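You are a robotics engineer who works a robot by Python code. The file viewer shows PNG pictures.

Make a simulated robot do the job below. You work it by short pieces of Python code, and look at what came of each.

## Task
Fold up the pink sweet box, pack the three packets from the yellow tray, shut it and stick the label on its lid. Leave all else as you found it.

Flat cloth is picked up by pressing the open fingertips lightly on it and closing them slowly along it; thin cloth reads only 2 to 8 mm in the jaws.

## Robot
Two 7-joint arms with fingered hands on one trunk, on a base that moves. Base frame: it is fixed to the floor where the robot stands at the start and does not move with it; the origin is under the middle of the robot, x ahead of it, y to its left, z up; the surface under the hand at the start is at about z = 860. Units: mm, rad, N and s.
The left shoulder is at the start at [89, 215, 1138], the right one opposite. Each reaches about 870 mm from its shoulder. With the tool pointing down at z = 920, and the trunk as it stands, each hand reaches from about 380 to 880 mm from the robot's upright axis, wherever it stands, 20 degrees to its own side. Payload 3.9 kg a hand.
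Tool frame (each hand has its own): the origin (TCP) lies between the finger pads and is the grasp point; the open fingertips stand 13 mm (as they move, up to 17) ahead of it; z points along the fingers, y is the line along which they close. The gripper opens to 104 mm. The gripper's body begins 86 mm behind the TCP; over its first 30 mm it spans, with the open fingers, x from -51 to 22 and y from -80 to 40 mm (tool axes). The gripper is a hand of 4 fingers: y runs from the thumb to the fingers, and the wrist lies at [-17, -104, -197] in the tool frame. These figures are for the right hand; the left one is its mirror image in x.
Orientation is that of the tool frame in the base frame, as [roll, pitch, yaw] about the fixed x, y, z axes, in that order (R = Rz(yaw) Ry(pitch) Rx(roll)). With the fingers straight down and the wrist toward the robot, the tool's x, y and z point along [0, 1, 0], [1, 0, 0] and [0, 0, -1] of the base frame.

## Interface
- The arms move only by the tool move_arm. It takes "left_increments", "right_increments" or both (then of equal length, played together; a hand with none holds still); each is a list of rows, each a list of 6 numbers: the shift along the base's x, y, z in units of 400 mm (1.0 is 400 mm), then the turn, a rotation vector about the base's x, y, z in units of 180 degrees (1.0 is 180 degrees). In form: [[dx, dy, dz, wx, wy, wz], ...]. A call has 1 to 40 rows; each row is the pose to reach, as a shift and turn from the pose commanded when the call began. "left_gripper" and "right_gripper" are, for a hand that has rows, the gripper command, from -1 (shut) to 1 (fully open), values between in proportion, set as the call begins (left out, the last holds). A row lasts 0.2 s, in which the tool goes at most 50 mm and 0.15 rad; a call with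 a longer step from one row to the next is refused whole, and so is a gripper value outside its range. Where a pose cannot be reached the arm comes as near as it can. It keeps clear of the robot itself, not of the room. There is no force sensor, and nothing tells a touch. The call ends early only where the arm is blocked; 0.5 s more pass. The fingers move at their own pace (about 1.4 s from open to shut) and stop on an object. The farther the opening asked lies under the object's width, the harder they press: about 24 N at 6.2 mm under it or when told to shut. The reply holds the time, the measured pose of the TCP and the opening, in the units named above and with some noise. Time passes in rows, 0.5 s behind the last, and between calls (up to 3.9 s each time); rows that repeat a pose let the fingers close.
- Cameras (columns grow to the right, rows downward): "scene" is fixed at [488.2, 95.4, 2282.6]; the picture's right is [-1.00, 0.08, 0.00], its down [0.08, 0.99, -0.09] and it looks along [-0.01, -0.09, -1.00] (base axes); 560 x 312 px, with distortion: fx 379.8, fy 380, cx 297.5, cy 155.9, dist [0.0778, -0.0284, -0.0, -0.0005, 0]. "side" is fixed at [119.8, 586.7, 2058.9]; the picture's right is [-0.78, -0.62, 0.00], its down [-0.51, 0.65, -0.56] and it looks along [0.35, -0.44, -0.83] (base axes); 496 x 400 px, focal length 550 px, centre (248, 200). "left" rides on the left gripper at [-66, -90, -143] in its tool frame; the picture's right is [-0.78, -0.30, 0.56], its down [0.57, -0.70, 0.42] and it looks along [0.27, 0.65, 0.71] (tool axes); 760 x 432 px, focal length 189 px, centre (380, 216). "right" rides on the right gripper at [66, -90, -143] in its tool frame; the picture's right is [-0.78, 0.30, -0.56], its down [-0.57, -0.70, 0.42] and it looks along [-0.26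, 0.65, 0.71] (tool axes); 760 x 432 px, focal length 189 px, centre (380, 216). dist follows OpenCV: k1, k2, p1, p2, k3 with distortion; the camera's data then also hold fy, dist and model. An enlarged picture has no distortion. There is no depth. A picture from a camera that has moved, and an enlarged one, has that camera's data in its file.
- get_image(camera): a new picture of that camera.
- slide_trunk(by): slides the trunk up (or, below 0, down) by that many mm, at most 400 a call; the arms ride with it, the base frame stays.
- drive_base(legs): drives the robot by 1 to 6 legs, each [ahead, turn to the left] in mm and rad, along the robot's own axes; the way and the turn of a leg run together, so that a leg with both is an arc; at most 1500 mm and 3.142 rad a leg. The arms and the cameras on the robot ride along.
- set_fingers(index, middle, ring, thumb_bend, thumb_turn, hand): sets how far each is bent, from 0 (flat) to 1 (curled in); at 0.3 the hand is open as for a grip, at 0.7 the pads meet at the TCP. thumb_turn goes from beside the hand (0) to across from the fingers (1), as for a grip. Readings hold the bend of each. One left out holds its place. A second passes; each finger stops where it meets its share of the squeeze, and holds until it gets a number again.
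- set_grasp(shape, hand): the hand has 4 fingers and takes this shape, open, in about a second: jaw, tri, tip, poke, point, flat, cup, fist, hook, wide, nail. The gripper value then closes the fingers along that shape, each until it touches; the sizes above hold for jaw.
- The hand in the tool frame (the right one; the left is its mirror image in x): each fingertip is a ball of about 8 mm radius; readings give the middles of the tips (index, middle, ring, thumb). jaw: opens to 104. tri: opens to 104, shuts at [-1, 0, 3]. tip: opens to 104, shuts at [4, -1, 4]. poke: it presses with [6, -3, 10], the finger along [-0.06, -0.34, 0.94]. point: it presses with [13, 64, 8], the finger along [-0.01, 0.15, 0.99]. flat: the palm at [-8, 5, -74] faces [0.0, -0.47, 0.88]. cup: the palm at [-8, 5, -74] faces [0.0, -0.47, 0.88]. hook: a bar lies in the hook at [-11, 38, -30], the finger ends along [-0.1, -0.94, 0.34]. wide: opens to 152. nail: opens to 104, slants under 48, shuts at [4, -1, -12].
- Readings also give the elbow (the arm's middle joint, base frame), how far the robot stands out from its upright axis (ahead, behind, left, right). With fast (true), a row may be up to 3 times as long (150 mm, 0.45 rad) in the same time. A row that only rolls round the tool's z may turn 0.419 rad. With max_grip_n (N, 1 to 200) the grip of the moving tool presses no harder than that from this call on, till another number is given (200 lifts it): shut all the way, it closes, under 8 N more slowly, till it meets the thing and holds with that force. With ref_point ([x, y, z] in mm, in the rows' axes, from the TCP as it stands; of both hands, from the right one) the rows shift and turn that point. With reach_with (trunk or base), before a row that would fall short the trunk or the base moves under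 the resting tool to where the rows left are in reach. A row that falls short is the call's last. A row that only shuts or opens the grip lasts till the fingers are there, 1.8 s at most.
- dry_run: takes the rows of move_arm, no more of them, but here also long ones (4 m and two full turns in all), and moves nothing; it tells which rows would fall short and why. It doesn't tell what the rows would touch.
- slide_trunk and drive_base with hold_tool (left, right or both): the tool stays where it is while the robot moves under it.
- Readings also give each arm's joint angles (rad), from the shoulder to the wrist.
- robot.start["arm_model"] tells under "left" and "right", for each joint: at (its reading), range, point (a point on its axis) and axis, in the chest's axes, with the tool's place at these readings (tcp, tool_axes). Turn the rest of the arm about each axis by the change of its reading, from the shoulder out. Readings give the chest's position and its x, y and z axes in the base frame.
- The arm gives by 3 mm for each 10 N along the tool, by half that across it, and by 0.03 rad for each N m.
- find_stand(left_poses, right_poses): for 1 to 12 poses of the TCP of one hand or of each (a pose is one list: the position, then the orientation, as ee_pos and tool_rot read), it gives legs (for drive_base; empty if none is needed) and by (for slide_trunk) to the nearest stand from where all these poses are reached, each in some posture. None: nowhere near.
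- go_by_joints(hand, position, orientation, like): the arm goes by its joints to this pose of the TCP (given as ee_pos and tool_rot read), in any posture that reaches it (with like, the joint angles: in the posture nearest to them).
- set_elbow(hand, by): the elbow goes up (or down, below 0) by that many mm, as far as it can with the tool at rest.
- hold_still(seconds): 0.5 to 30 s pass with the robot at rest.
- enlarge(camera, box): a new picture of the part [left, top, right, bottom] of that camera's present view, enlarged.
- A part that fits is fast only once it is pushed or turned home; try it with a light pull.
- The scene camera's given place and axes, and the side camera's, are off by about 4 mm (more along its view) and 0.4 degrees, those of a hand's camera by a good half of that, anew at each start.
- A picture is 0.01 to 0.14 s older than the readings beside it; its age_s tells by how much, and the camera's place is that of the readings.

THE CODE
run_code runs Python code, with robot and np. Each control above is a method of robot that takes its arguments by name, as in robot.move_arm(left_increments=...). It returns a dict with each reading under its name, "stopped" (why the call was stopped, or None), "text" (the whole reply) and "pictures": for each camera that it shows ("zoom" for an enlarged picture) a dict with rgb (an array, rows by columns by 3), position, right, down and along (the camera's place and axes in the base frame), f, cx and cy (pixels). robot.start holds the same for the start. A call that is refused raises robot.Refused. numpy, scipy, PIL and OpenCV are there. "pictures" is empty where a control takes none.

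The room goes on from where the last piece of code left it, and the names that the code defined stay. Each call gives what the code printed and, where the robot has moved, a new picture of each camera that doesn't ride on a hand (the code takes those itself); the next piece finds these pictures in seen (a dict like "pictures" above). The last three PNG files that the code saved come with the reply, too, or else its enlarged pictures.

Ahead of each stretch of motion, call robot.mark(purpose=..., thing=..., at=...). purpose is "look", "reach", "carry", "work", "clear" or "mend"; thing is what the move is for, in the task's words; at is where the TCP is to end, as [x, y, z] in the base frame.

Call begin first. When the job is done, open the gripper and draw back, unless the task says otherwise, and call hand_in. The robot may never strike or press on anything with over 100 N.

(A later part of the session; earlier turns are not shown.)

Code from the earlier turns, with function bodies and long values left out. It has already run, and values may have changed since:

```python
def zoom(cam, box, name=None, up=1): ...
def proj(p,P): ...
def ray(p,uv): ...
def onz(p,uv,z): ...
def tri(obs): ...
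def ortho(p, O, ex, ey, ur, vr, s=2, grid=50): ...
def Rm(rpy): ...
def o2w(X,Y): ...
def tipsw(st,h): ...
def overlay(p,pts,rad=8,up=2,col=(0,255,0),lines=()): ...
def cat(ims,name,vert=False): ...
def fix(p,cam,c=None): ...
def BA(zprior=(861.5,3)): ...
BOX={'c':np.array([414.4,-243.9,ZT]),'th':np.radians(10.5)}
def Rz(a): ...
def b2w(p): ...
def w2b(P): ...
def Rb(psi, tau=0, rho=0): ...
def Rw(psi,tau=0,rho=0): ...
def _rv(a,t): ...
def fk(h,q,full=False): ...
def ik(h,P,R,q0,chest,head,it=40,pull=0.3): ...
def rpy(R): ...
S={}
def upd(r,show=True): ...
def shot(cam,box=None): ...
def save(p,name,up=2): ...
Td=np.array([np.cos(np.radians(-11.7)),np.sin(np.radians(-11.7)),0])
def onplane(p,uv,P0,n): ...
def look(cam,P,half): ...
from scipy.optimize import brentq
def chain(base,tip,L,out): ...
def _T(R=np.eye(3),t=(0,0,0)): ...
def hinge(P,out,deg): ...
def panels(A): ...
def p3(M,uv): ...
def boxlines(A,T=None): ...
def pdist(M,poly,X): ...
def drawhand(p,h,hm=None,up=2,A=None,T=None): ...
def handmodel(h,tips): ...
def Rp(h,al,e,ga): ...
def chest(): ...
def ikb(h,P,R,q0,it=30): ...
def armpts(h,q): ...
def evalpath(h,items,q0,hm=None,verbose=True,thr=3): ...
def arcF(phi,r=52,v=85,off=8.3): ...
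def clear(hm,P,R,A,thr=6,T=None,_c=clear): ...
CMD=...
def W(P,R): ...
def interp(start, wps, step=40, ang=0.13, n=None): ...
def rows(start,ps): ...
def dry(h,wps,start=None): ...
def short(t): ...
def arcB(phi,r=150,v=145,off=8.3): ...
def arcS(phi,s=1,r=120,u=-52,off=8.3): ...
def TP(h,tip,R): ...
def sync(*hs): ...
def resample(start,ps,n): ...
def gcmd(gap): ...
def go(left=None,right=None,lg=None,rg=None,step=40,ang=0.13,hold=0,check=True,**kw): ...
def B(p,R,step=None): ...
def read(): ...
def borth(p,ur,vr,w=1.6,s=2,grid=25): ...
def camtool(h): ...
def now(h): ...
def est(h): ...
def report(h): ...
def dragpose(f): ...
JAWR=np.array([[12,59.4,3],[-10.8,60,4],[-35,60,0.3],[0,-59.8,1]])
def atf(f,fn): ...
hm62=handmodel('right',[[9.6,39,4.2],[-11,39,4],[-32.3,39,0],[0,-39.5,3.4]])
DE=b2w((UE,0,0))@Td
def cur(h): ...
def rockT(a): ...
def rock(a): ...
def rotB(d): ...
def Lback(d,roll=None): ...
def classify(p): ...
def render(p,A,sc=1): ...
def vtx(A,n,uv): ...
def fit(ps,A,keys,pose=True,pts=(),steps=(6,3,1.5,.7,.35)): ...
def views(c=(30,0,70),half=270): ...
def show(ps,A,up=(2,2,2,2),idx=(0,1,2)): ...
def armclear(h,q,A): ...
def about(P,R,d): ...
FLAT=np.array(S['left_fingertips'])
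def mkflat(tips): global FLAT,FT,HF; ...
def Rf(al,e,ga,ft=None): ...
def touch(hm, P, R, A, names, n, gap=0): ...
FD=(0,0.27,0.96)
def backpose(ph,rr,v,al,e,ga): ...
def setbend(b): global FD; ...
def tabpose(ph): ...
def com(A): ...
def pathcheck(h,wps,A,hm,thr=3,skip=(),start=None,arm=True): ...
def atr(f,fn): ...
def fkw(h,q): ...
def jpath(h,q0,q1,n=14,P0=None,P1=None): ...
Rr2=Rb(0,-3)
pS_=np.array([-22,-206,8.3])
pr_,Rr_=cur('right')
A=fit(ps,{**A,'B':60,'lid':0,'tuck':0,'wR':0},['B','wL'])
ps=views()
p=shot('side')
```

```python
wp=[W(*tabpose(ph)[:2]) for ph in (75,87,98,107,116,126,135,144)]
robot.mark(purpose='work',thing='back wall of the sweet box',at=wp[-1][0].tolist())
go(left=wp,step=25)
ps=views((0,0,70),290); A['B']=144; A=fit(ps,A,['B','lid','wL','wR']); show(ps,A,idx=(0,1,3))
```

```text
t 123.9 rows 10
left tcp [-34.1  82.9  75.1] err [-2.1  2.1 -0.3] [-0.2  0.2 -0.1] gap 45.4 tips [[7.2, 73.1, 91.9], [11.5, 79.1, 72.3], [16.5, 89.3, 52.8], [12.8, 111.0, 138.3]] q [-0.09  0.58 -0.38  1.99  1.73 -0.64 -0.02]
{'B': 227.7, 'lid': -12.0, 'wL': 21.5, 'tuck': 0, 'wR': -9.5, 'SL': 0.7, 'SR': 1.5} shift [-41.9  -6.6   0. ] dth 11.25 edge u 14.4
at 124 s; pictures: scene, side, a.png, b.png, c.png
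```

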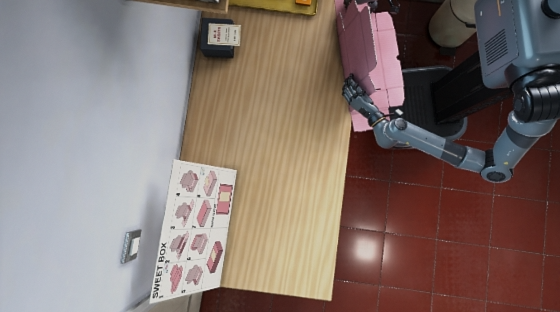

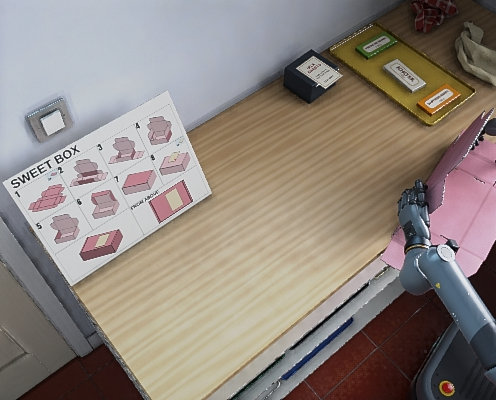

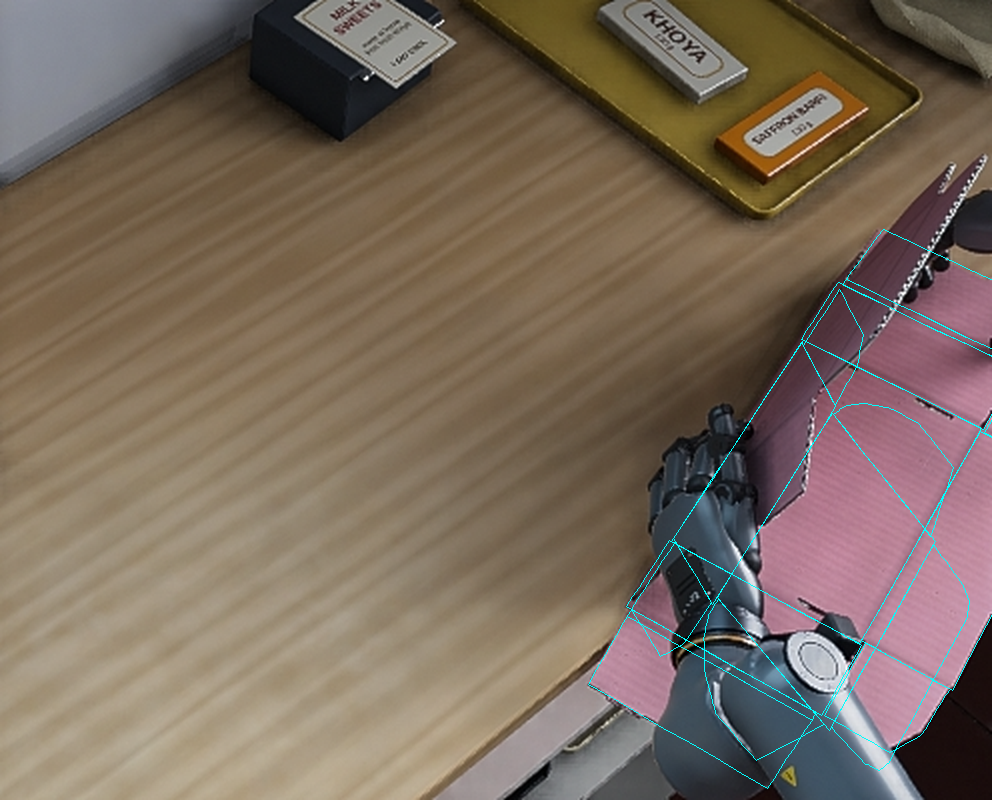

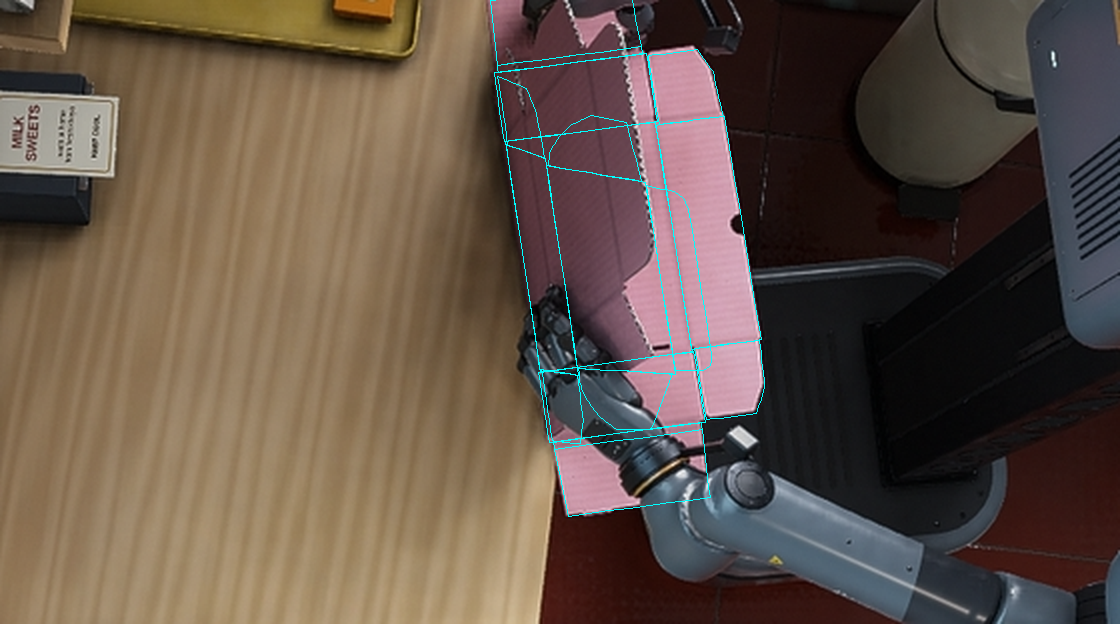

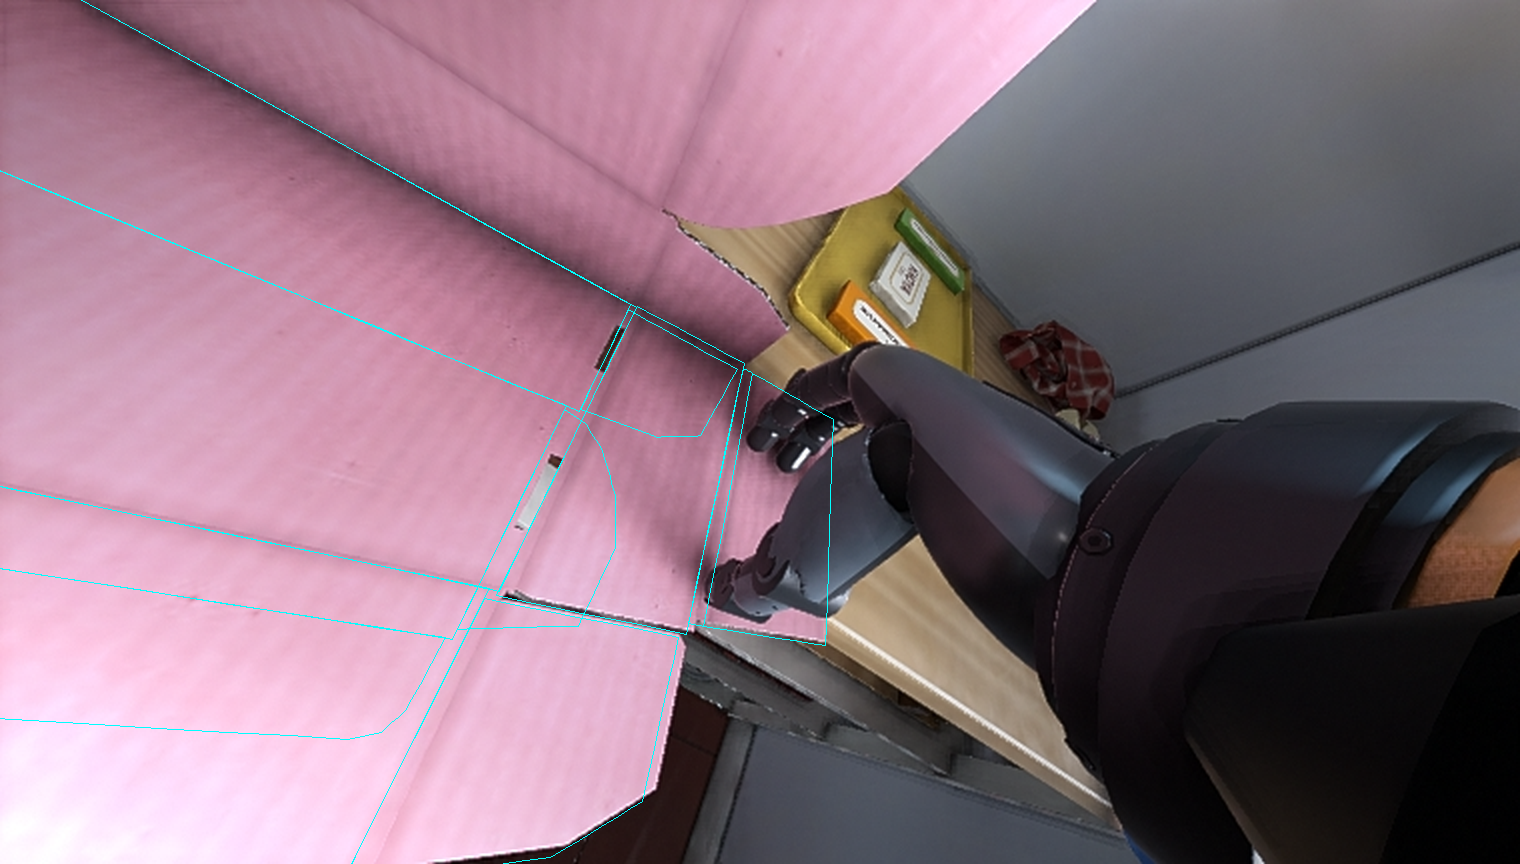

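```python
A={'B':118,'lid':0,'wL':18,'wR':0,'tuck':0,'SL':0,'SR':0}
ps=views((0,0,70),290); A=fit(ps,A,['B','lid','wL']); show(ps,A,idx=(0,1,2))
report('left');report('right'); print(com(A)); print(BOX)
for v in (-256,-115,0,115,256): 
    print(v, brentq(lambda u:b2w((u,v,0))@Td-DE,-300,300))
```

```text
{'B': 105.7, 'lid': -4.5, 'wL': 12.1, 'wR': 0, 'tuck': 0, 'SL': 0, 'SR': 0} shift [-0.  -1.7  0. ] dth -0.0 edge u 14.0
left tcp [25.1 88.  75.1] err [-1.6  2.4 -0.3] [-0.1  0.2 -0.1] gap 45.4 tips [[63.7, 70.3, 91.9], [69.2, 75.4, 72.3], [76.0, 84.4, 52.8], [76.6, 106.4, 138.3]] q [-0.09  0.58 -0.38  1.99  1.73 -0.64 -0.02]
right tcp [ -18.3 -197.1   15.5] err [ 0.9 -0.5  7.2] [-0.4 -1.   0.1] gap 62.2 tips [[21.7, -195.8, 9.9], [16.9, -215.3, 10.1], [12.2, -237.9, 13.0], [-57.5, -188.1, 14.5]] q [-0.04  1.29 -0.77  2.32  0.13 -1.08  1.43]
(array([ 5.65, -0.02, 54.92]), np.float64(176661.0))
{'c': array([ 197.34, -368.74,  862.5 ]), 'th': np.float64(0.05105088062083424)}
-256 -52.351125510292405
-115 -15.557671857607374
0 14.451173320114378
115 44.46001849783619
256 81.25347215052122
at 124 s; pictures: a.png, b.png, c.png
```

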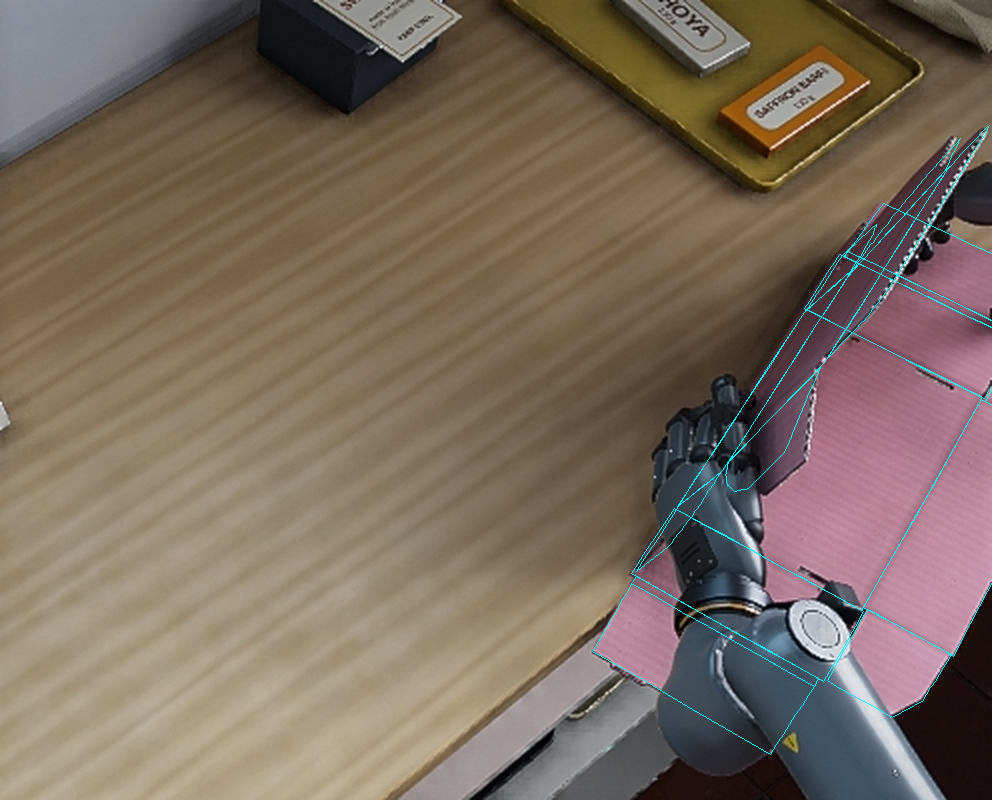

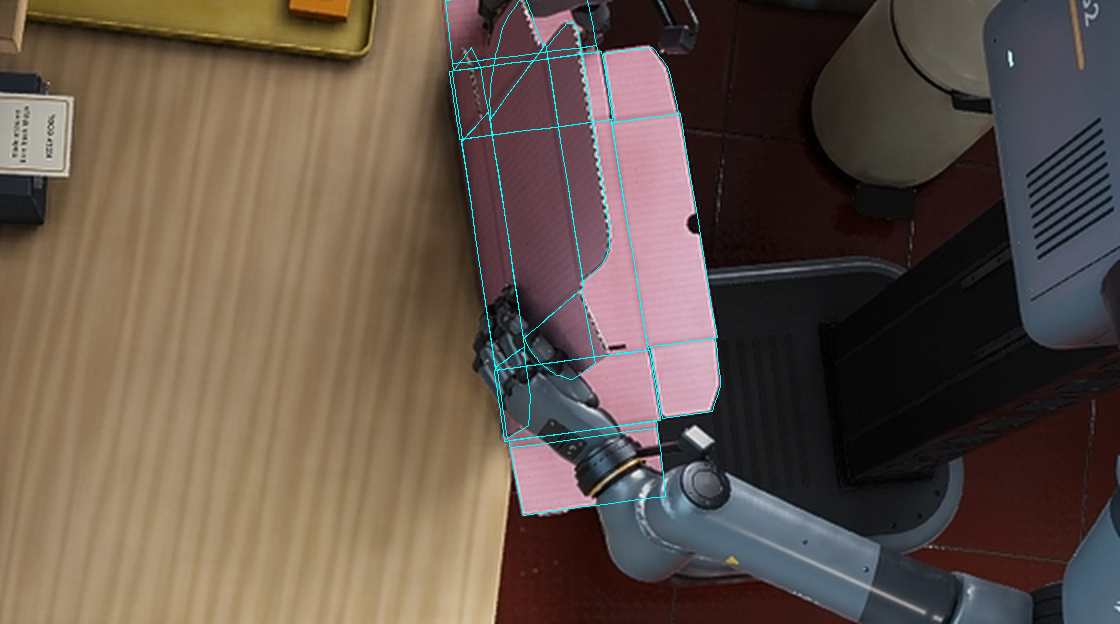

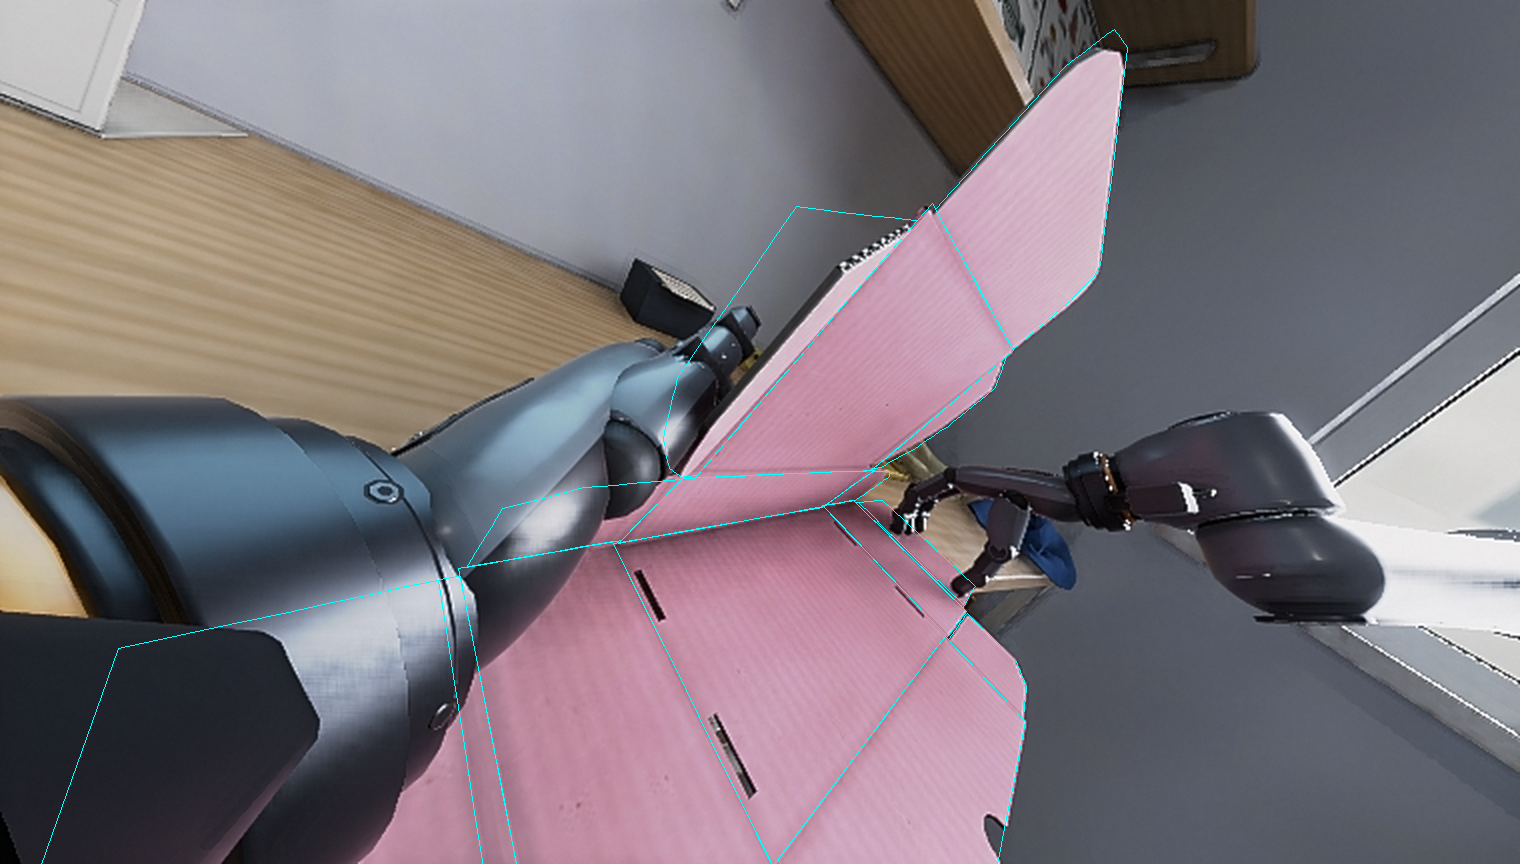

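```python
print(FD, JAWR)
A['wL']=55; A['lid']=0; A['B']=104
BOXnow={k:(v.copy() if hasattr(v,'copy') else v) for k,v in BOX.items()}
# pose of the box after swinging back about the right fingertips
piv=b2w((19,-205,0)); dth=np.radians(-11.7)-BOX['th']
BOXsq={'c':piv+Rz(dth)@(BOX['c']-piv),'th':np.radians(-11.7)}
BOX.update(BOXsq); print(BOX, DE-BOX['c']@Td, w2b(np.array(S['chest position'])))
def jawtips(h,g):
    o=np.array([[12,59,3],[-11,60,4],[-35,60,0],[0,-60,1.]]); m_=np.array(JAWR,float); s_=np.array([[7,8,4],[-11,8,4],[-30,8,0],[0,-9,3.]])
    t=m_+(o-m_)*(g-62)/42 if g>62 else s_+(m_-s_)*g/62
    return t*([-1,1,1] if h=='left' else 1)
def jawhm(h,g): return handmodel(h,jawtips(h,g))
qL=np.array(S['left_joint angles']); qR=np.array(S['right_joint angles'])
print('R holder')
for psi in (40,60,75,90):
  for tau in (0,):
    R=Rb(psi,tau); P=np.array([25,-60,13.]); q,e,m,el=ikb('right',P,R,qR,60); print(psi,tau,round(e),round(m,2),q.round(2),(jawtips('right',104)@R.T+P).round(0).tolist(),clear(jawhm('right',104),P,R,{'B':40,'F':178},8))
print('L paddle for F')
for al in (-30,-45,-60):
  for ph,e_ in ((0,0),(0,20),(45,10),(90,25),(135,45),(175,55)):
    R=Rf(al,e_,180,FD); P=arcF(ph,48,60)-R@FLAT[2]; q,e,m,el=ikb('left',P,R,qL,60); print(al,ph,e_,round(e),round(m,2),q.round(2),clear(HF['left'],P,R,{'B':35,'F':ph},3))
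BOX.update(BOXnow)
```

```text
(0, np.float64(13.275000000000006), 84) [[ 12.   59.4   3. ]
 [-10.8  60.    4. ]
 [-35.   60.    0.3]
 [  0.  -59.8   1. ]]
{'c': array([ 249.75, -367.91,  862.5 ]), 'th': np.float64(-0.20420352248333654)} -37.16221385486881 [-488.6   -40.41  408.7 ]
R holder
40 0 0 0.41 [ 0.43  1.05 -1.04  2.1   0.42 -0.87  0.81] [[62.0, -13.0, 10.0], [78.0, -30.0, 9.0], [93.0, -48.0, 13.0], [-21.0, -99.0, 12.0]] {'index3-base': 0.6, 'middle3-base': 0.8, 'th3-base': 1.9, 'th3-F': 0.1, 'index3-B': 5.8, 'middle3-B': -5.2, 'ring2-B': 1.6, 'ring3-B': -7.3, 'th3-eFR': 7.2, 'index3-table': 2.4, 'middle3-table': 1.4, 'ring3-table': 5.4, 'th3-table': 3.7}
60 0 0 0.44 [ 0.61  1.16 -1.16  2.07  0.78 -0.65  0.39] [[44.0, -3.0, 10.0], [65.0, -14.0, 9.0], [85.0, -26.0, 13.0], [-5.0, -112.0, 12.0]] {'index3-base': 0.6, 'middle3-base': -0.4, 'th3-base': 1.9, 'th3-F': -0.4, 'middle3-B': 3.6, 'ring2-B': 6.4, 'ring3-B': -6.8, 'th3-eFR': -0.0, 'th3-SR': 2.3, 'index3-table': 2.4, 'middle3-table': 1.4, 'ring3-table': 5.4, 'th3-table': 3.7}
75 0 0 0.48 [ 0.79  1.19 -1.29  2.03  1.18 -0.56 -0.05] [[29.0, 0.0, 10.0], [51.0, -5.0, 9.0], [74.0, -11.0, 13.0], [9.0, -118.0, 12.0]] {'index3-base': 0.6, 'middle3-base': -0.4, 'ring3-base': 3.6, 'th3-base': 2.3, 'ring3-B': 0.3, 'th3-SR': 1.9, 'index3-table': 2.4, 'middle3-table': 1.4, 'ring3-table': 5.4, 'th3-table': 3.7}
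90 0 0 0.57 [ 0.91  1.17 -1.33  1.94  1.6  -0.62 -0.57] [[13.0, -1.0, 10.0], [36.0, 0.0, 9.0], [60.0, 0.0, 13.0], [25.0, -120.0, 12.0]] {'index3-base': 0.6, 'middle3-base': -0.4, 'ring3-base': 3.6, 'th3-base': 3.0, 'th3-SR': 1.9, 'index3-table': 2.4, 'middle3-table': 1.4, 'ring3-table': 5.4, 'th3-table': 3.7}
L paddle for F
-30 0 0 0 0.23 [-0.46 -0.17  0.03  1.37  2.23 -1.4  -2.46] {'index3-F': -0.3, 'middle2-F': -5.9, 'middle3-F': -6.6, 'ring2-F': -10.1, 'ring3-F': -8.2}
-30 0 20 0 0.39 [-0.69 -0.01 -0.19  1.83  2.04 -0.92 -2.21] {'index2-F': 2.9, 'index3-F': -1.2, 'middle2-F': -5.2, 'middle3-F': -7.8, 'ring2-F': -5.1, 'ring3-F': -7.7}
-30 45 10 0 0.32 [-0.65 -0.08 -0.14  1.77  2.14 -1.08 -2.28] {'ring2-F': -0.4, 'ring3-F': -0.1}
-30 90 25 0 0.41 [-0.64  0.2  -0.36  2.11  1.88 -0.54 -1.9 ] {'ring3-F': -0.1}
-30 135 45 0 0.36 [-0.41  0.44 -0.72  2.15  0.17 -0.29 -0.11] {'ring3-F': -0.1}
-30 175 55 0 0.42 [-0.27  0.44 -0.75  2.1   0.07 -0.5   0.07] {'index3-base': 1.3, 'middle3-base': 2.2, 'index3-F': -1.0, 'middle3-F': -1.1, 'ring3-F': -0.1}
-45 0 0 0 0.34 [-0.34 -0.07  0.03  1.33  2.17 -1.5  -2.28] {'middle2-F': -3.6, 'middle3-F': -4.9, 'ring1-F': -1.7, 'ring2-F': -10.1, 'ring3-F': -8.2}
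-45 0 20 0 0.48 [-0.55  0.08 -0.14  1.79  1.96 -1.09 -2.01] {'middle2-F': -3.9, 'middle3-F': -7.7, 'ring2-F': -5.1, 'ring3-F': -7.7}
-45 45 10 0 0.41 [-0.51  0.01 -0.09  1.74  2.07 -1.23 -2.07] {'ring2-F': -2.1, 'ring3-F': -0.2}
-45 90 25 0 0.47 [-0.51  0.24 -0.26  2.05  1.83 -0.82 -1.72] {'ring3-F': -0.1}
-45 135 45 0 0.31 [-0.24  0.67 -0.63  2.2   0.99 -0.38 -0.66] {'ring3-F': -0.1}
-45 175 55 0 0.38 [-0.12  0.64 -0.71  2.13  0.7  -0.52 -0.35] {'index3-base': 1.3, 'middle3-base': 2.2, 'index3-F': -0.2, 'middle3-F': -0.6, 'ring3-F': -0.1}
-60 0 0 0 0.38 [-0.19  0.05 -0.01  1.23  2.17 -1.62 -2.14] {'middle2-F': -3.1, 'middle3-F': -3.5, 'ring1-F': -9.0, 'ring2-F': -10.1, 'ring3-F': -8.2, 'ring1-eFL': -2.1}
-60 0 20 0 0.57 [-0.38  0.17 -0.11  1.69  1.94 -1.29 -1.89] {'middle2-F': -3.0, 'middle3-F': -5.6, 'ring2-F': -5.1, 'ring3-F': -7.7}
-60 45 10 0 0.51 [-0.35  0.11 -0.07  1.64  2.05 -1.4  -1.92] {'ring1-F': -0.4, 'ring2-F': -4.4, 'ring3-F': -2.5}
-60 90 25 0 0.59 [-0.35  0.26 -0.17  1.93  1.84 -1.12 -1.62] {'ring3-F': -0.1}
-60 135 45 0 0.42 [-0.15  0.6  -0.43  2.09  1.5  -0.78 -1.11] {'ring3-F': -0.1}
-60 175 55 0 0.46 [-0.01  0.67 -0.58  2.06  1.27 -0.74 -0.85] {'index3-base': 1.3, 'middle3-base': 2.2, 'index3-F': 0.4, 'middle3-F': -0.3, 'ring3-F': -0.1}
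at 124 s; pictures: none, as the robot has not moved
```

```python
def jawtips(h,g):
    o=np.array([[12,59.4,3],[-10.8,60,4],[-35,60,0.3],[0,-59.8,1.]]); m_=np.array([[10.2,38.9,4.8],[-10.6,38.5,4.8],[-33.0,38.9,1.6],[0,-39.5,2.5]]); s_=np.array([[7,8,4],[-11,8,4],[-30,8,0],[0,-9,3.]])
    t=m_+(o-m_)*(g-62)/42 if g>62 else s_+(m_-s_)*g/62
    return t*([-1,1,1] if h=='left' else 1)
wp=[W(*tabpose(ph)[:2]) for ph in (92,78,65,52,40,30)]
P,R,_=tabpose(30); Pout=P+[-5,130,10]
wp+=[W(Pout,R)]
print(Pout)
pathcheck('left',wp[-1:],{'B':30,'wL':25},HF['left'],start=wp[-2])
print(short(dry('left',wp)))
robot.mark(purpose='mend',thing='lid of the sweet box',at=wp[-1][0].tolist())
go(left=wp,step=30)
A.update(B=32,wL=25,lid=0)
ps=views((40,0,40),290); A=fit(ps,A,['B','lid','wL']); show(ps,A,idx=(0,1,2))
```

```text
[178.14 231.14 115.33]
left clear: {'middle3-lid': (2.7, 0.0), 'ring3-lid': (0.4, 0.0), 'middle3-wL': (2.0, 0.0), 'ring3-wL': (0.4, 0.0)} | every row is in reach
every row is in reach
t 128.2 rows 19
left tcp [176.4 233.6 114.5] err [-1.8  2.4 -0.8] [ 0.1 -0.1 -0.4] gap 45.8 tips [[208.0, 236.0, 81.7], [190.8, 230.4, 71.0], [171.7, 228.3, 59.3], [226.0, 293.4, 83.9]] q [ 0.09  0.66 -0.17  1.83  1.38 -0.88  1.75]
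{'B': 33.5, 'lid': 0.0, 'wL': 16.8, 'wR': 0, 'tuck': 0, 'SL': 0, 'SR': 0} shift [-8.  -0.3  0. ] dth 2.25 edge u 21.6
at 128 s; pictures: scene, side, a.png, b.png, c.png
```

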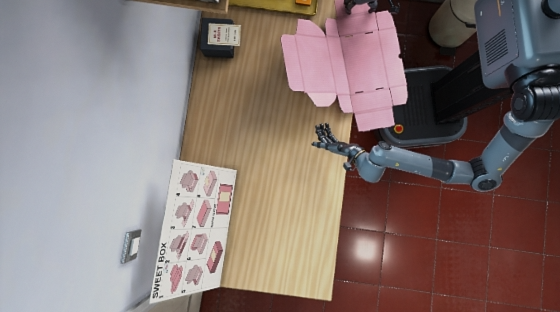

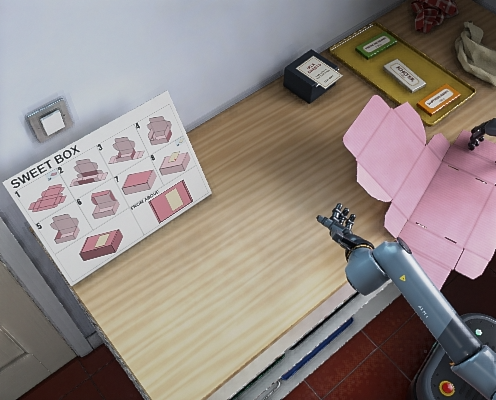

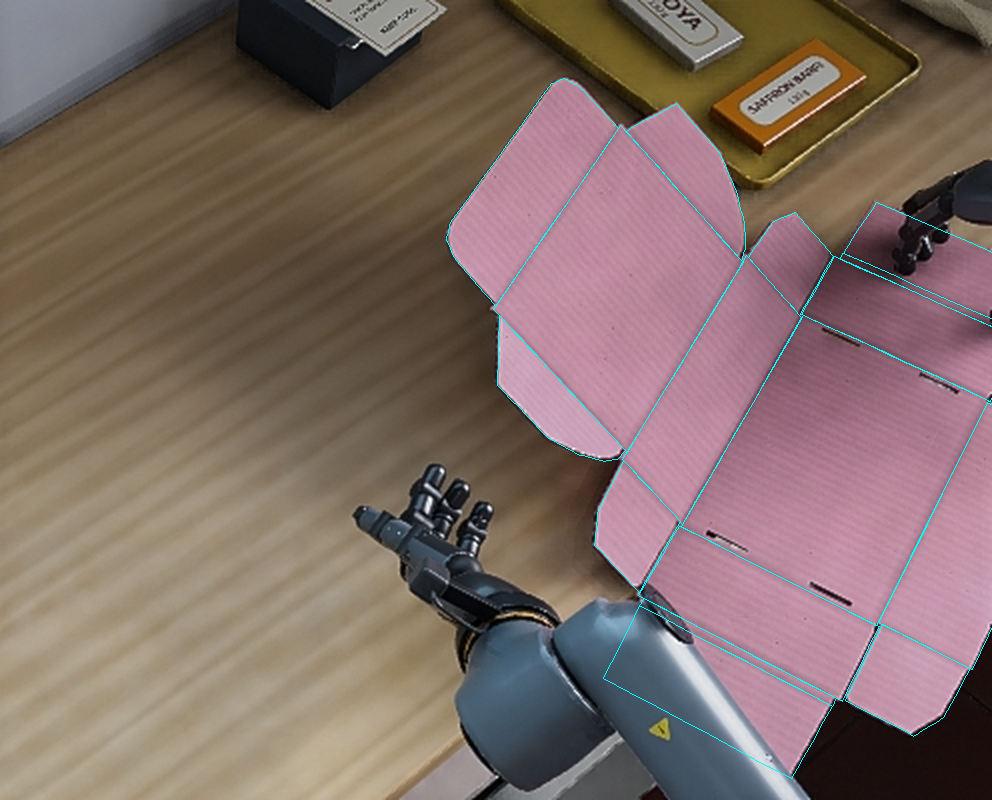

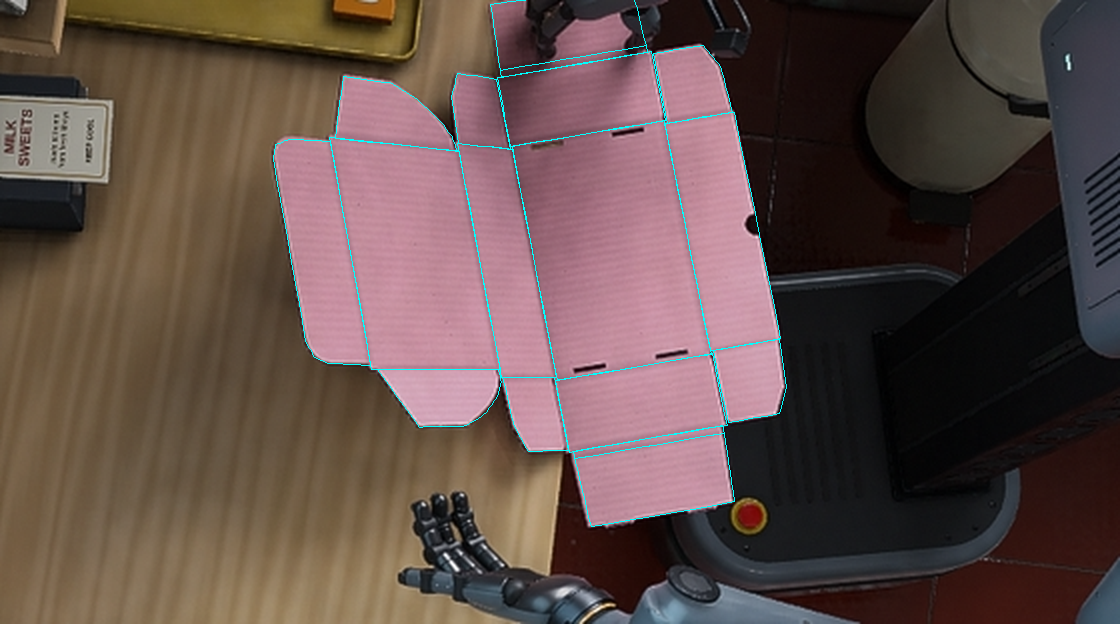

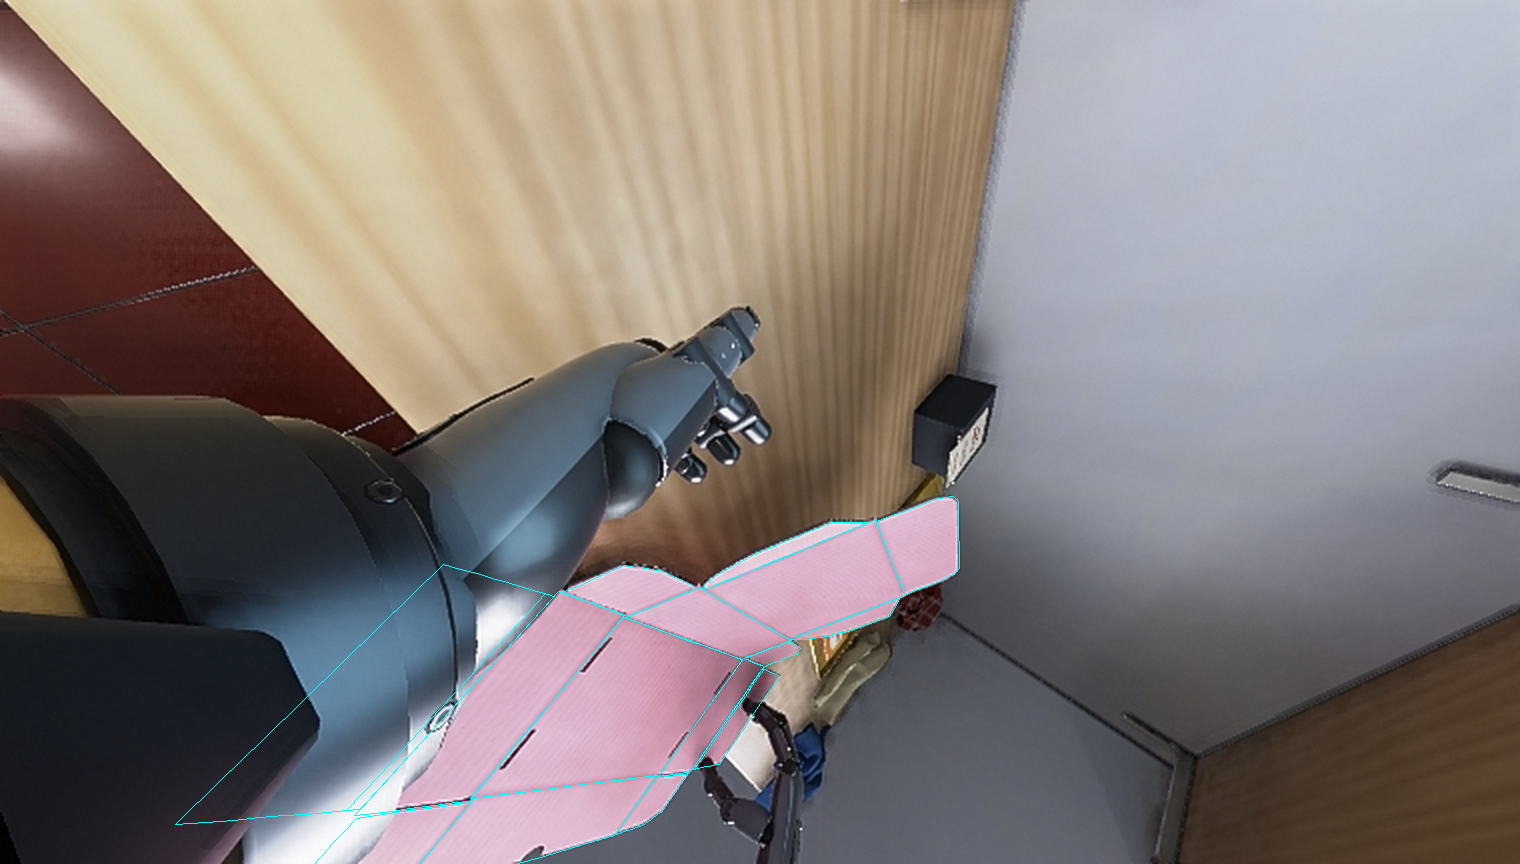

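```python
report('right')
A.update(B=33.5,wL=17)
def cpy(b): return {k:(v.copy() if hasattr(v,'copy') else v) for k,v in b.items()}
BOXnow=cpy(BOX)
piv=b2w((19,-205,0)); dth=np.radians(-11.7)-BOX['th']; print(np.degrees(dth))
def boxat(f): return {'c':piv+Rz(dth*f)@(BOXnow['c']-piv),'th':BOXnow['th']+dth*f}
def inbox(b,fn):
    o=cpy(BOX); BOX.update(cpy(b))
    try: return fn()
    finally: BOX.update(o)
print(inbox(boxat(1),lambda:DE-BOX['c']@Td))
def pushpose(al,e,gap=0,v=85,w=-14):
    R=Rf(al,e,180,FD); P=np.array([-141,v,w])-R@FLAT[2]
    return touch(HF['left'],P,R,A,['F','eFL'],np.array([-1.,0,0]),gap),R
P,R=pushpose(-45,55); print(P,(FLAT@R.T+P).round(),clear(HF['left'],P,R,A,6))
Pc,Rc=cur('left')
P1,R1=pushpose(-45,55,25)
Rmid=Rf(-55,35,105,FD)
wp=[B((60,250,150),Rmid),B(P1+[0,45,70],R1),B(P1,R1)]
pathcheck('left',wp,A,HF['left'],thr=15)
wp2=[inbox(boxat(f),lambda:B(*pushpose(-45+f*5,55),15)) for f in (0,.25,.5,.75,1)]
print(dry('left',wp+wp2))
q=np.array(S['left_joint angles'])
for P,R in interp(CMD['left'],wp+wp2,60,.25):
    ch,hd=chest(); q,e,m,el=ik('left',P,R,q,ch,hd,it=20); print(w2b(P).round(),round(e),round(m,2),q.round(2),armclear('left',q,A))
```

```text
right tcp [ -18.4 -195.8   15.5] err [ 0.5 -0.2  7.2] [-0.3 -1.   0.1] gap 62.9 tips [[21.7, -196.0, 9.9], [16.1, -215.4, 10.1], [10.5, -237.8, 13.0], [-57.1, -185.3, 14.5]] q [-0.04  1.29 -0.77  2.32  0.13 -1.08  1.44]
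-16.875000000000007
-37.06212683469312
[-200.84   89.63  -31.86] [[-179.   53.  -17.]
 [-164.   68.  -16.]
 [-149.   85.  -14.]
 [-209.   40.   35.]] {'ring2-F': 0.0, 'ring3-F': 0.9}
left clear: {} | left hand would fall short: row 12 (row 12: joint 1 at its end (1 is at the shoulder); short by 17.0 mm and 0.052 rad; another posture of the arm reaches the last pose; w
left hand would fall short: row 12 (row 12: joint 1 at its end (1 is at the shoulder); short by 17.0 mm and 0.052 rad; another posture of the arm reaches the last pose; with reach_with the robot looks for a place from which the rows are in reach)
left fingertips at the last pose, as now bent (base frame): [[86.0, -281.0, 846.0], [104.0, -267.0, 846.0], [120.0, -253.0, 850.0], [56.0, -290.0, 897.0]]
[173. 228. 121.] 0 0.55 [ 0.01  0.7  -0.18  1.97  1.21 -0.83  1.72] 210.0
[150. 233. 127.] 0 0.42 [-0.07  0.73 -0.19  2.09  1.04 -0.79  1.67] 214.0
[128. 237. 133.] 0 0.31 [-0.17  0.75 -0.19  2.2   0.85 -0.75  1.61] 212.0
[105. 241. 138.] 0 0.22 [-0.27  0.76 -0.2   2.29  0.65 -0.7   1.55] 208.0
[ 83. 246. 144.] 0 0.14 [-0.37  0.78 -0.22  2.37  0.43 -0.63  1.5 ] 204.0
[ 60. 250. 150.] 0 0.09 [-0.48  0.81 -0.25  2.42  0.16 -0.53  1.51] 200.0
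[ 12. 231. 131.] 0 0.07 [-0.6   0.91 -0.33  2.44 -0.13 -0.37  1.56] 193.0
[-35. 212. 113.] 0 0.08 [-0.71  0.95 -0.4   2.44 -0.47 -0.26  1.64] 197.0
[-83. 192.  94.] 0 0.09 [-0.81  0.94 -0.44  2.42 -0.81 -0.16  1.68] 205.0
[-131.  173.   75.] 0 0.11 [-0.92  0.87 -0.47  2.4  -1.12 -0.06  1.66] 214.0
[-179.  154.   57.] 0 0.08 [-1.08  0.72 -0.52  2.38 -1.24  0.06  1.36] 232.0
[-226.  135.   38.] 7 0.0 [-1.15  0.69 -0.72  2.4  -0.82 -0.01  0.53] 248.0
[-226.  112.    3.] 0 0.04 [-1.11  0.55 -0.75  2.25 -0.85  0.04  0.49] 224.0
[-226.   90.  -32.] 0 0.09 [-1.06  0.44 -0.78  2.12 -0.81  0.06  0.4 ] 201.0
[-214.   90.  -32.] 0 0.15 [-1.01  0.46 -0.79  2.12 -0.79  0.02  0.43] 190.0
[-201.   90.  -32.] 0 0.2 [-0.95  0.47 -0.8   2.12 -0.8  -0.02  0.48] 179.0
[-190.   97.  -32.] 0 0.28 [-0.87  0.55 -0.79  2.13 -0.8  -0.04  0.57] 171.0
[-179.  104.  -32.] 0 0.35 [-0.8   0.62 -0.79  2.13 -0.8  -0.05  0.65] 163.0
[-167.  110.  -32.] 0 0.38 [-0.73  0.69 -0.8   2.13 -0.79 -0.06  0.73] 155.0
[-156.  116.  -32.] 0 0.39 [-0.66  0.75 -0.8   2.13 -0.78 -0.06  0.8 ] 147.0
[-144.  122.  -32.] 0 0.39 [-0.59  0.8  -0.81  2.12 -0.77 -0.06  0.86] 140.0
[-132.  127.  -32.] 0 0.4 [-0.52  0.86 -0.82  2.11 -0.75 -0.05  0.91] 135.0
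[-119.  132.  -32.] 0 0.42 [-0.45  0.9  -0.83  2.1  -0.73 -0.03  0.95] 130.0
[-107.  136.  -32.] 0 0.43 [-0.39  0.94 -0.84  2.08 -0.71 -0.01  0.99] 125.0
at 128 s; pictures: scene, side
```

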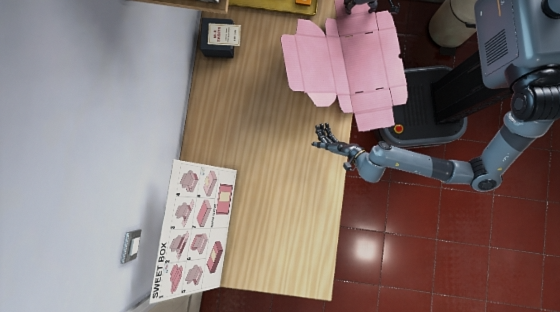

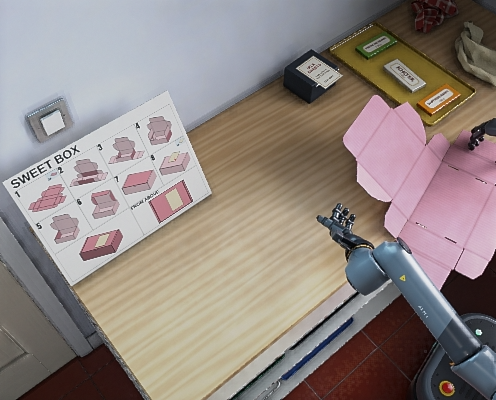

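```python
qL=np.array(S['left_joint angles'])
def pushpose(al,e,ga,gap=0,v=70,w=-10):
    R=Rf(al,e,ga,FD); P=np.array([-141,v,w])-R@FLAT[1]
    return touch(HF['left'],P,R,A,['F','eFL'],np.array([-1.,0,0]),gap),R
seed=np.array([-0.3,0.4,-0.2,1.9,1.7,-1.0,0.3])
for al in (-70,-85,-100):
  for e_ in (15,30,45):
    for ga in (90,130):
      o=[]
      for f in (0,1):
        P,R=pushpose(al,e_,ga,25*(1-f)); q,e,m,el=inbox(boxat(f),lambda:ikb('left',P,R,seed,50)); o+=[round(e),round(m,2),q.round(2).tolist()]
      print(al,e_,ga,o,clear(HF['left'],P,R,A,1.5))
```

```text
-70 15 90 [0, np.float64(0.12), [-1.03, 0.42, -0.52, 2.2, 2.25, -0.32, -1.0], 0, np.float64(0.34), [-0.63, 0.53, -0.38, 2.17, 1.66, -0.51, -0.1]] {'middle2-F': 0.0}
-70 15 130 [0, np.float64(0.19), [-0.96, 0.21, -0.34, 1.93, 2.26, -0.89, -1.64], 0, np.float64(0.57), [-0.55, 0.17, -0.1, 1.84, 1.93, -1.12, -1.08]] {'middle2-F': 0.0, 'ring1-eFL': 0.5}
-70 30 90 [3, np.float64(0.0), [-1.15, 0.31, -0.83, 2.17, -0.27, 0.01, 1.07], 0, np.float64(0.21), [-0.63, 0.64, -0.6, 2.31, 0.72, -0.39, 0.65]] {'middle2-F': 0.0}
-70 30 130 [0, np.float64(0.19), [-0.96, 0.49, -0.5, 2.19, 2.21, -0.41, -1.61], 0, np.float64(0.41), [-0.61, 0.42, -0.26, 2.1, 1.72, -0.8, -0.89]] {'ring2-F': 0.1}
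-70 45 90 [0, np.float64(0.33), [-0.64, 0.71, -1.16, 2.19, -1.15, -0.69, 2.29], 0, np.float64(0.16), [-0.58, 0.63, -0.73, 2.35, 0.1, -0.6, 1.07]] {'middle2-F': 0.0}
-70 45 130 [0, np.float64(0.12), [-1.03, 0.51, -0.83, 2.26, 0.1, -0.04, 0.15], 0, np.float64(0.21), [-0.59, 0.66, -0.47, 2.3, 1.16, -0.53, -0.39]] {'ring2-F': 0.0}
-85 15 90 [0, np.float64(0.27), [-0.84, 0.67, -0.57, 2.25, 2.09, -0.31, -0.68], 0, np.float64(0.42), [-0.54, 0.47, -0.26, 2.09, 1.68, -0.9, -0.11]] {'middle1-F': 0.1}
-85 15 130 [0, np.float64(0.31), [-0.85, 0.33, -0.33, 1.95, 2.12, -0.98, -1.42], 0, np.float64(0.67), [-0.4, 0.27, -0.11, 1.74, 1.94, -1.32, -1.01]] {'ring1-F': 0.4, 'ring1-eFL': 0.1}
-85 30 90 [0, np.float64(0.22), [-0.92, 0.63, -0.85, 2.29, 0.09, -0.12, 0.92], 0, np.float64(0.24), [-0.53, 0.64, -0.42, 2.28, 1.23, -0.7, 0.22]] {'middle2-F': 0.0}
-85 30 130 [0, np.float64(0.3), [-0.8, 0.68, -0.53, 2.21, 2.07, -0.48, -1.35], 0, np.float64(0.51), [-0.48, 0.42, -0.2, 2.01, 1.74, -1.1, -0.88]] {'ring1-F': 0.0, 'ring2-F': 0.9, 'ring1-eFL': 1.1}
-85 45 90 [0, np.float64(0.23), [-0.75, 0.73, -1.01, 2.28, -0.74, -0.44, 1.71], 0, np.float64(0.14), [-0.49, 0.7, -0.59, 2.38, 0.63, -0.73, 0.63]] {'middle2-F': 0.0}
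-85 45 130 [0, np.float64(0.16), [-0.78, 0.81, -0.86, 2.35, 0.46, -0.13, 0.01], 0, np.float64(0.29), [-0.48, 0.6, -0.33, 2.22, 1.42, -0.9, -0.62]] {'ring2-F': 0.0}
-100 15 90 [0, np.float64(0.26), [-0.7, 0.79, -0.58, 2.25, 1.93, -0.46, -0.44], 0, np.float64(0.53), [-0.38, 0.51, -0.24, 1.98, 1.75, -1.16, -0.14]] {'middle1-F': 0.0}
-100 15 130 [0, np.float64(0.44), [-0.71, 0.37, -0.31, 1.94, 2.0, -1.15, -1.23], 0, np.float64(0.54), [-0.22, 0.4, -0.2, 1.62, 2.02, -1.47, -0.99]] {'ring1-F': 0.4, 'ring1-eFL': 1.1, 'palm-eFL': 0.1}
-100 30 90 [0, np.float64(0.13), [-0.68, 0.89, -0.87, 2.39, 0.61, -0.22, 0.62], 0, np.float64(0.33), [-0.39, 0.63, -0.34, 2.18, 1.45, -0.99, 0.04]] {'ring1-F': 1.1, 'ring1-eFL': 0.1}
-100 30 130 [0, np.float64(0.32), [-0.69, 0.68, -0.48, 2.19, 1.87, -0.73, -1.1], 0, np.float64(0.63), [-0.3, 0.52, -0.25, 1.89, 1.83, -1.29, -0.9]] {'ring1-F': 0.1}
-100 45 90 [0, np.float64(0.13), [-0.62, 0.9, -1.03, 2.38, -0.26, -0.43, 1.3], 0, np.float64(0.17), [-0.41, 0.69, -0.47, 2.34, 1.02, -0.94, 0.27]] {'ring1-F': 0.0, 'ring2-F': 1.5, 'ring1-eFL': 1.2}
-100 45 130 [0, np.float64(0.1), [-0.62, 0.91, -0.74, 2.41, 1.16, -0.38, -0.5], 0, np.float64(0.41), [-0.31, 0.63, -0.32, 2.11, 1.57, -1.14, -0.73]] {'ring2-F': 0.0}
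at 128 s; pictures: none, as the robot has not moved
```

```python
def pushpose(al,e,ga,gap=0,v=70,w=-10):
    R=Rf(al,e,ga,FD); P=np.array([-141,v,w])-R@FLAT[2]
    return touch(HF['left'],P,R,A,['F','eFL'],np.array([-1.,0,0]),gap),R
def showpath(h,wps,A,start=None,q=None,step=60,ang=.3):
    q=np.array(S[h+'_joint angles']) if q is None else q
    for P,R in interp(start or CMD[h],wps,step,ang):
        ch,hd=chest(); q,e,m,el=ik(h,P,R,q,ch,hd,it=20); print(w2b(P).round(),round(e),round(m,2),q.round(2),armclear(h,q,A))
    return q
P,R=pushpose(-90,26,118,0,62,-22); X=HF['left'][1]@R.T+P; nm=np.array(HF['left'][0]); print(P,clear(HF['left'],P,R,A,6)); print(X[np.char.startswith(nm,'ring')][:22].round().tolist())
P1,R1=pushpose(-92,24,118,20,62,-22)
wp=[B((20,215,125),Rf(-85,10,75,FD)),B(P1+[-5,40,75],Rf(-92,18,115,FD)),B(P1,R1)]
pathcheck('left',wp,A,HF['left'],thr=15)
wp2=[inbox(boxat(f),lambda:B(*pushpose(-90+f*5,26,118,0,62,-22),15)) for f in (0,.25,.5,.75,1)]
print(dry('left',wp+wp2)); showpath('left',wp+wp2,A)
```

```text
[-216.71   65.44   -9.79] {'ring1-F': 0.0, 'ring2-F': 1.5, 'ring1-eFL': 4.6}
[[-162.0, 138.0, 14.0], [-161.0, 133.0, 12.0], [-160.0, 128.0, 10.0], [-159.0, 123.0, 9.0], [-157.0, 118.0, 7.0], [-156.0, 113.0, 5.0], [-155.0, 108.0, 4.0], [-154.0, 103.0, 2.0], [-153.0, 98.0, 1.0], [-153.0, 98.0, 1.0], [-153.0, 94.0, -1.0], [-154.0, 90.0, -3.0], [-154.0, 87.0, -5.0], [-155.0, 83.0, -7.0], [-155.0, 80.0, -9.0], [-155.0, 76.0, -11.0], [-155.0, 76.0, -11.0], [-157.0, 74.0, -13.0], [-158.0, 71.0, -15.0], [-159.0, 69.0, -17.0], [-160.0, 67.0, -18.0], [-162.0, 64.0, -20.0]]
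left clear: {} | every row is in reach
every row is in reach
left fingertips at the last pose, as now bent (base frame): [[82.0, -289.0, 874.0], [93.0, -282.0, 857.0], [106.0, -272.0, 842.0], [88.0, -262.0, 928.0]]
[137. 221. 119.] 0 0.51 [-0.09  0.67 -0.13  2.    1.39 -0.8   1.47] 194.0
[ 78. 218. 122.] 0 0.37 [-0.27  0.68 -0.09  2.15  1.47 -0.74  1.11] 191.0
[ 20. 215. 125.] 0 0.25 [-0.44  0.66 -0.02  2.27  1.59 -0.73  0.7 ] 190.0
[-33. 194. 113.] 0 0.17 [-0.58  0.6  -0.05  2.34  1.64 -0.72  0.41] 171.0
[-85. 172. 101.] 0 0.12 [-0.71  0.56 -0.08  2.39  1.71 -0.73  0.1 ] 165.0
[-138.  151.   89.] 0 0.09 [-0.83  0.56 -0.14  2.42  1.81 -0.72 -0.23] 171.0
[-190.  129.   77.] 0 0.09 [-0.92  0.63 -0.23  2.42  1.95 -0.69 -0.59] 188.0
[-243.  108.   65.] 0 0.11 [-0.95  0.74 -0.34  2.4   2.13 -0.63 -0.98] 200.0
[-240.   88.   28.] 0 0.21 [-0.82  0.75 -0.48  2.31  2.11 -0.53 -1.05] 176.0
[-238.   68.  -10.] 0 0.31 [-0.72  0.7  -0.58  2.2   2.04 -0.48 -1.08] 150.0
[-227.   67.  -10.] 0 0.3 [-0.69  0.71 -0.6   2.22  2.01 -0.42 -1.04] 145.0
[-217.   65.  -10.] 0 0.28 [-0.66  0.73 -0.62  2.23  1.98 -0.37 -0.99] 141.0
[-206.   73.  -10.] 0 0.29 [-0.63  0.74 -0.6   2.22  1.97 -0.4  -0.94] 134.0
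[-196.   81.  -10.] 0 0.3 [-0.61  0.75 -0.57  2.21  1.96 -0.44 -0.9 ] 128.0
[-184.   88.  -10.] 0 0.32 [-0.58  0.75 -0.54  2.2   1.95 -0.49 -0.86] 123.0
[-173.   95.  -10.] 0 0.34 [-0.55  0.74 -0.51  2.18  1.94 -0.54 -0.82] 117.0
[-162.  101.  -10.] 0 0.36 [-0.53  0.72 -0.48  2.16  1.92 -0.59 -0.78] 104.0
[-150.  107.  -10.] 0 0.38 [-0.5   0.7  -0.45  2.13  1.91 -0.66 -0.75] 93.0
[-138.  112.  -10.] 0 0.41 [-0.47  0.68 -0.42  2.1   1.89 -0.72 -0.72] 83.0
[-126.  117.  -10.] 0 0.44 [-0.44  0.65 -0.38  2.07  1.88 -0.78 -0.7 ] 74.0
at 128 s; pictures: scene, side
```

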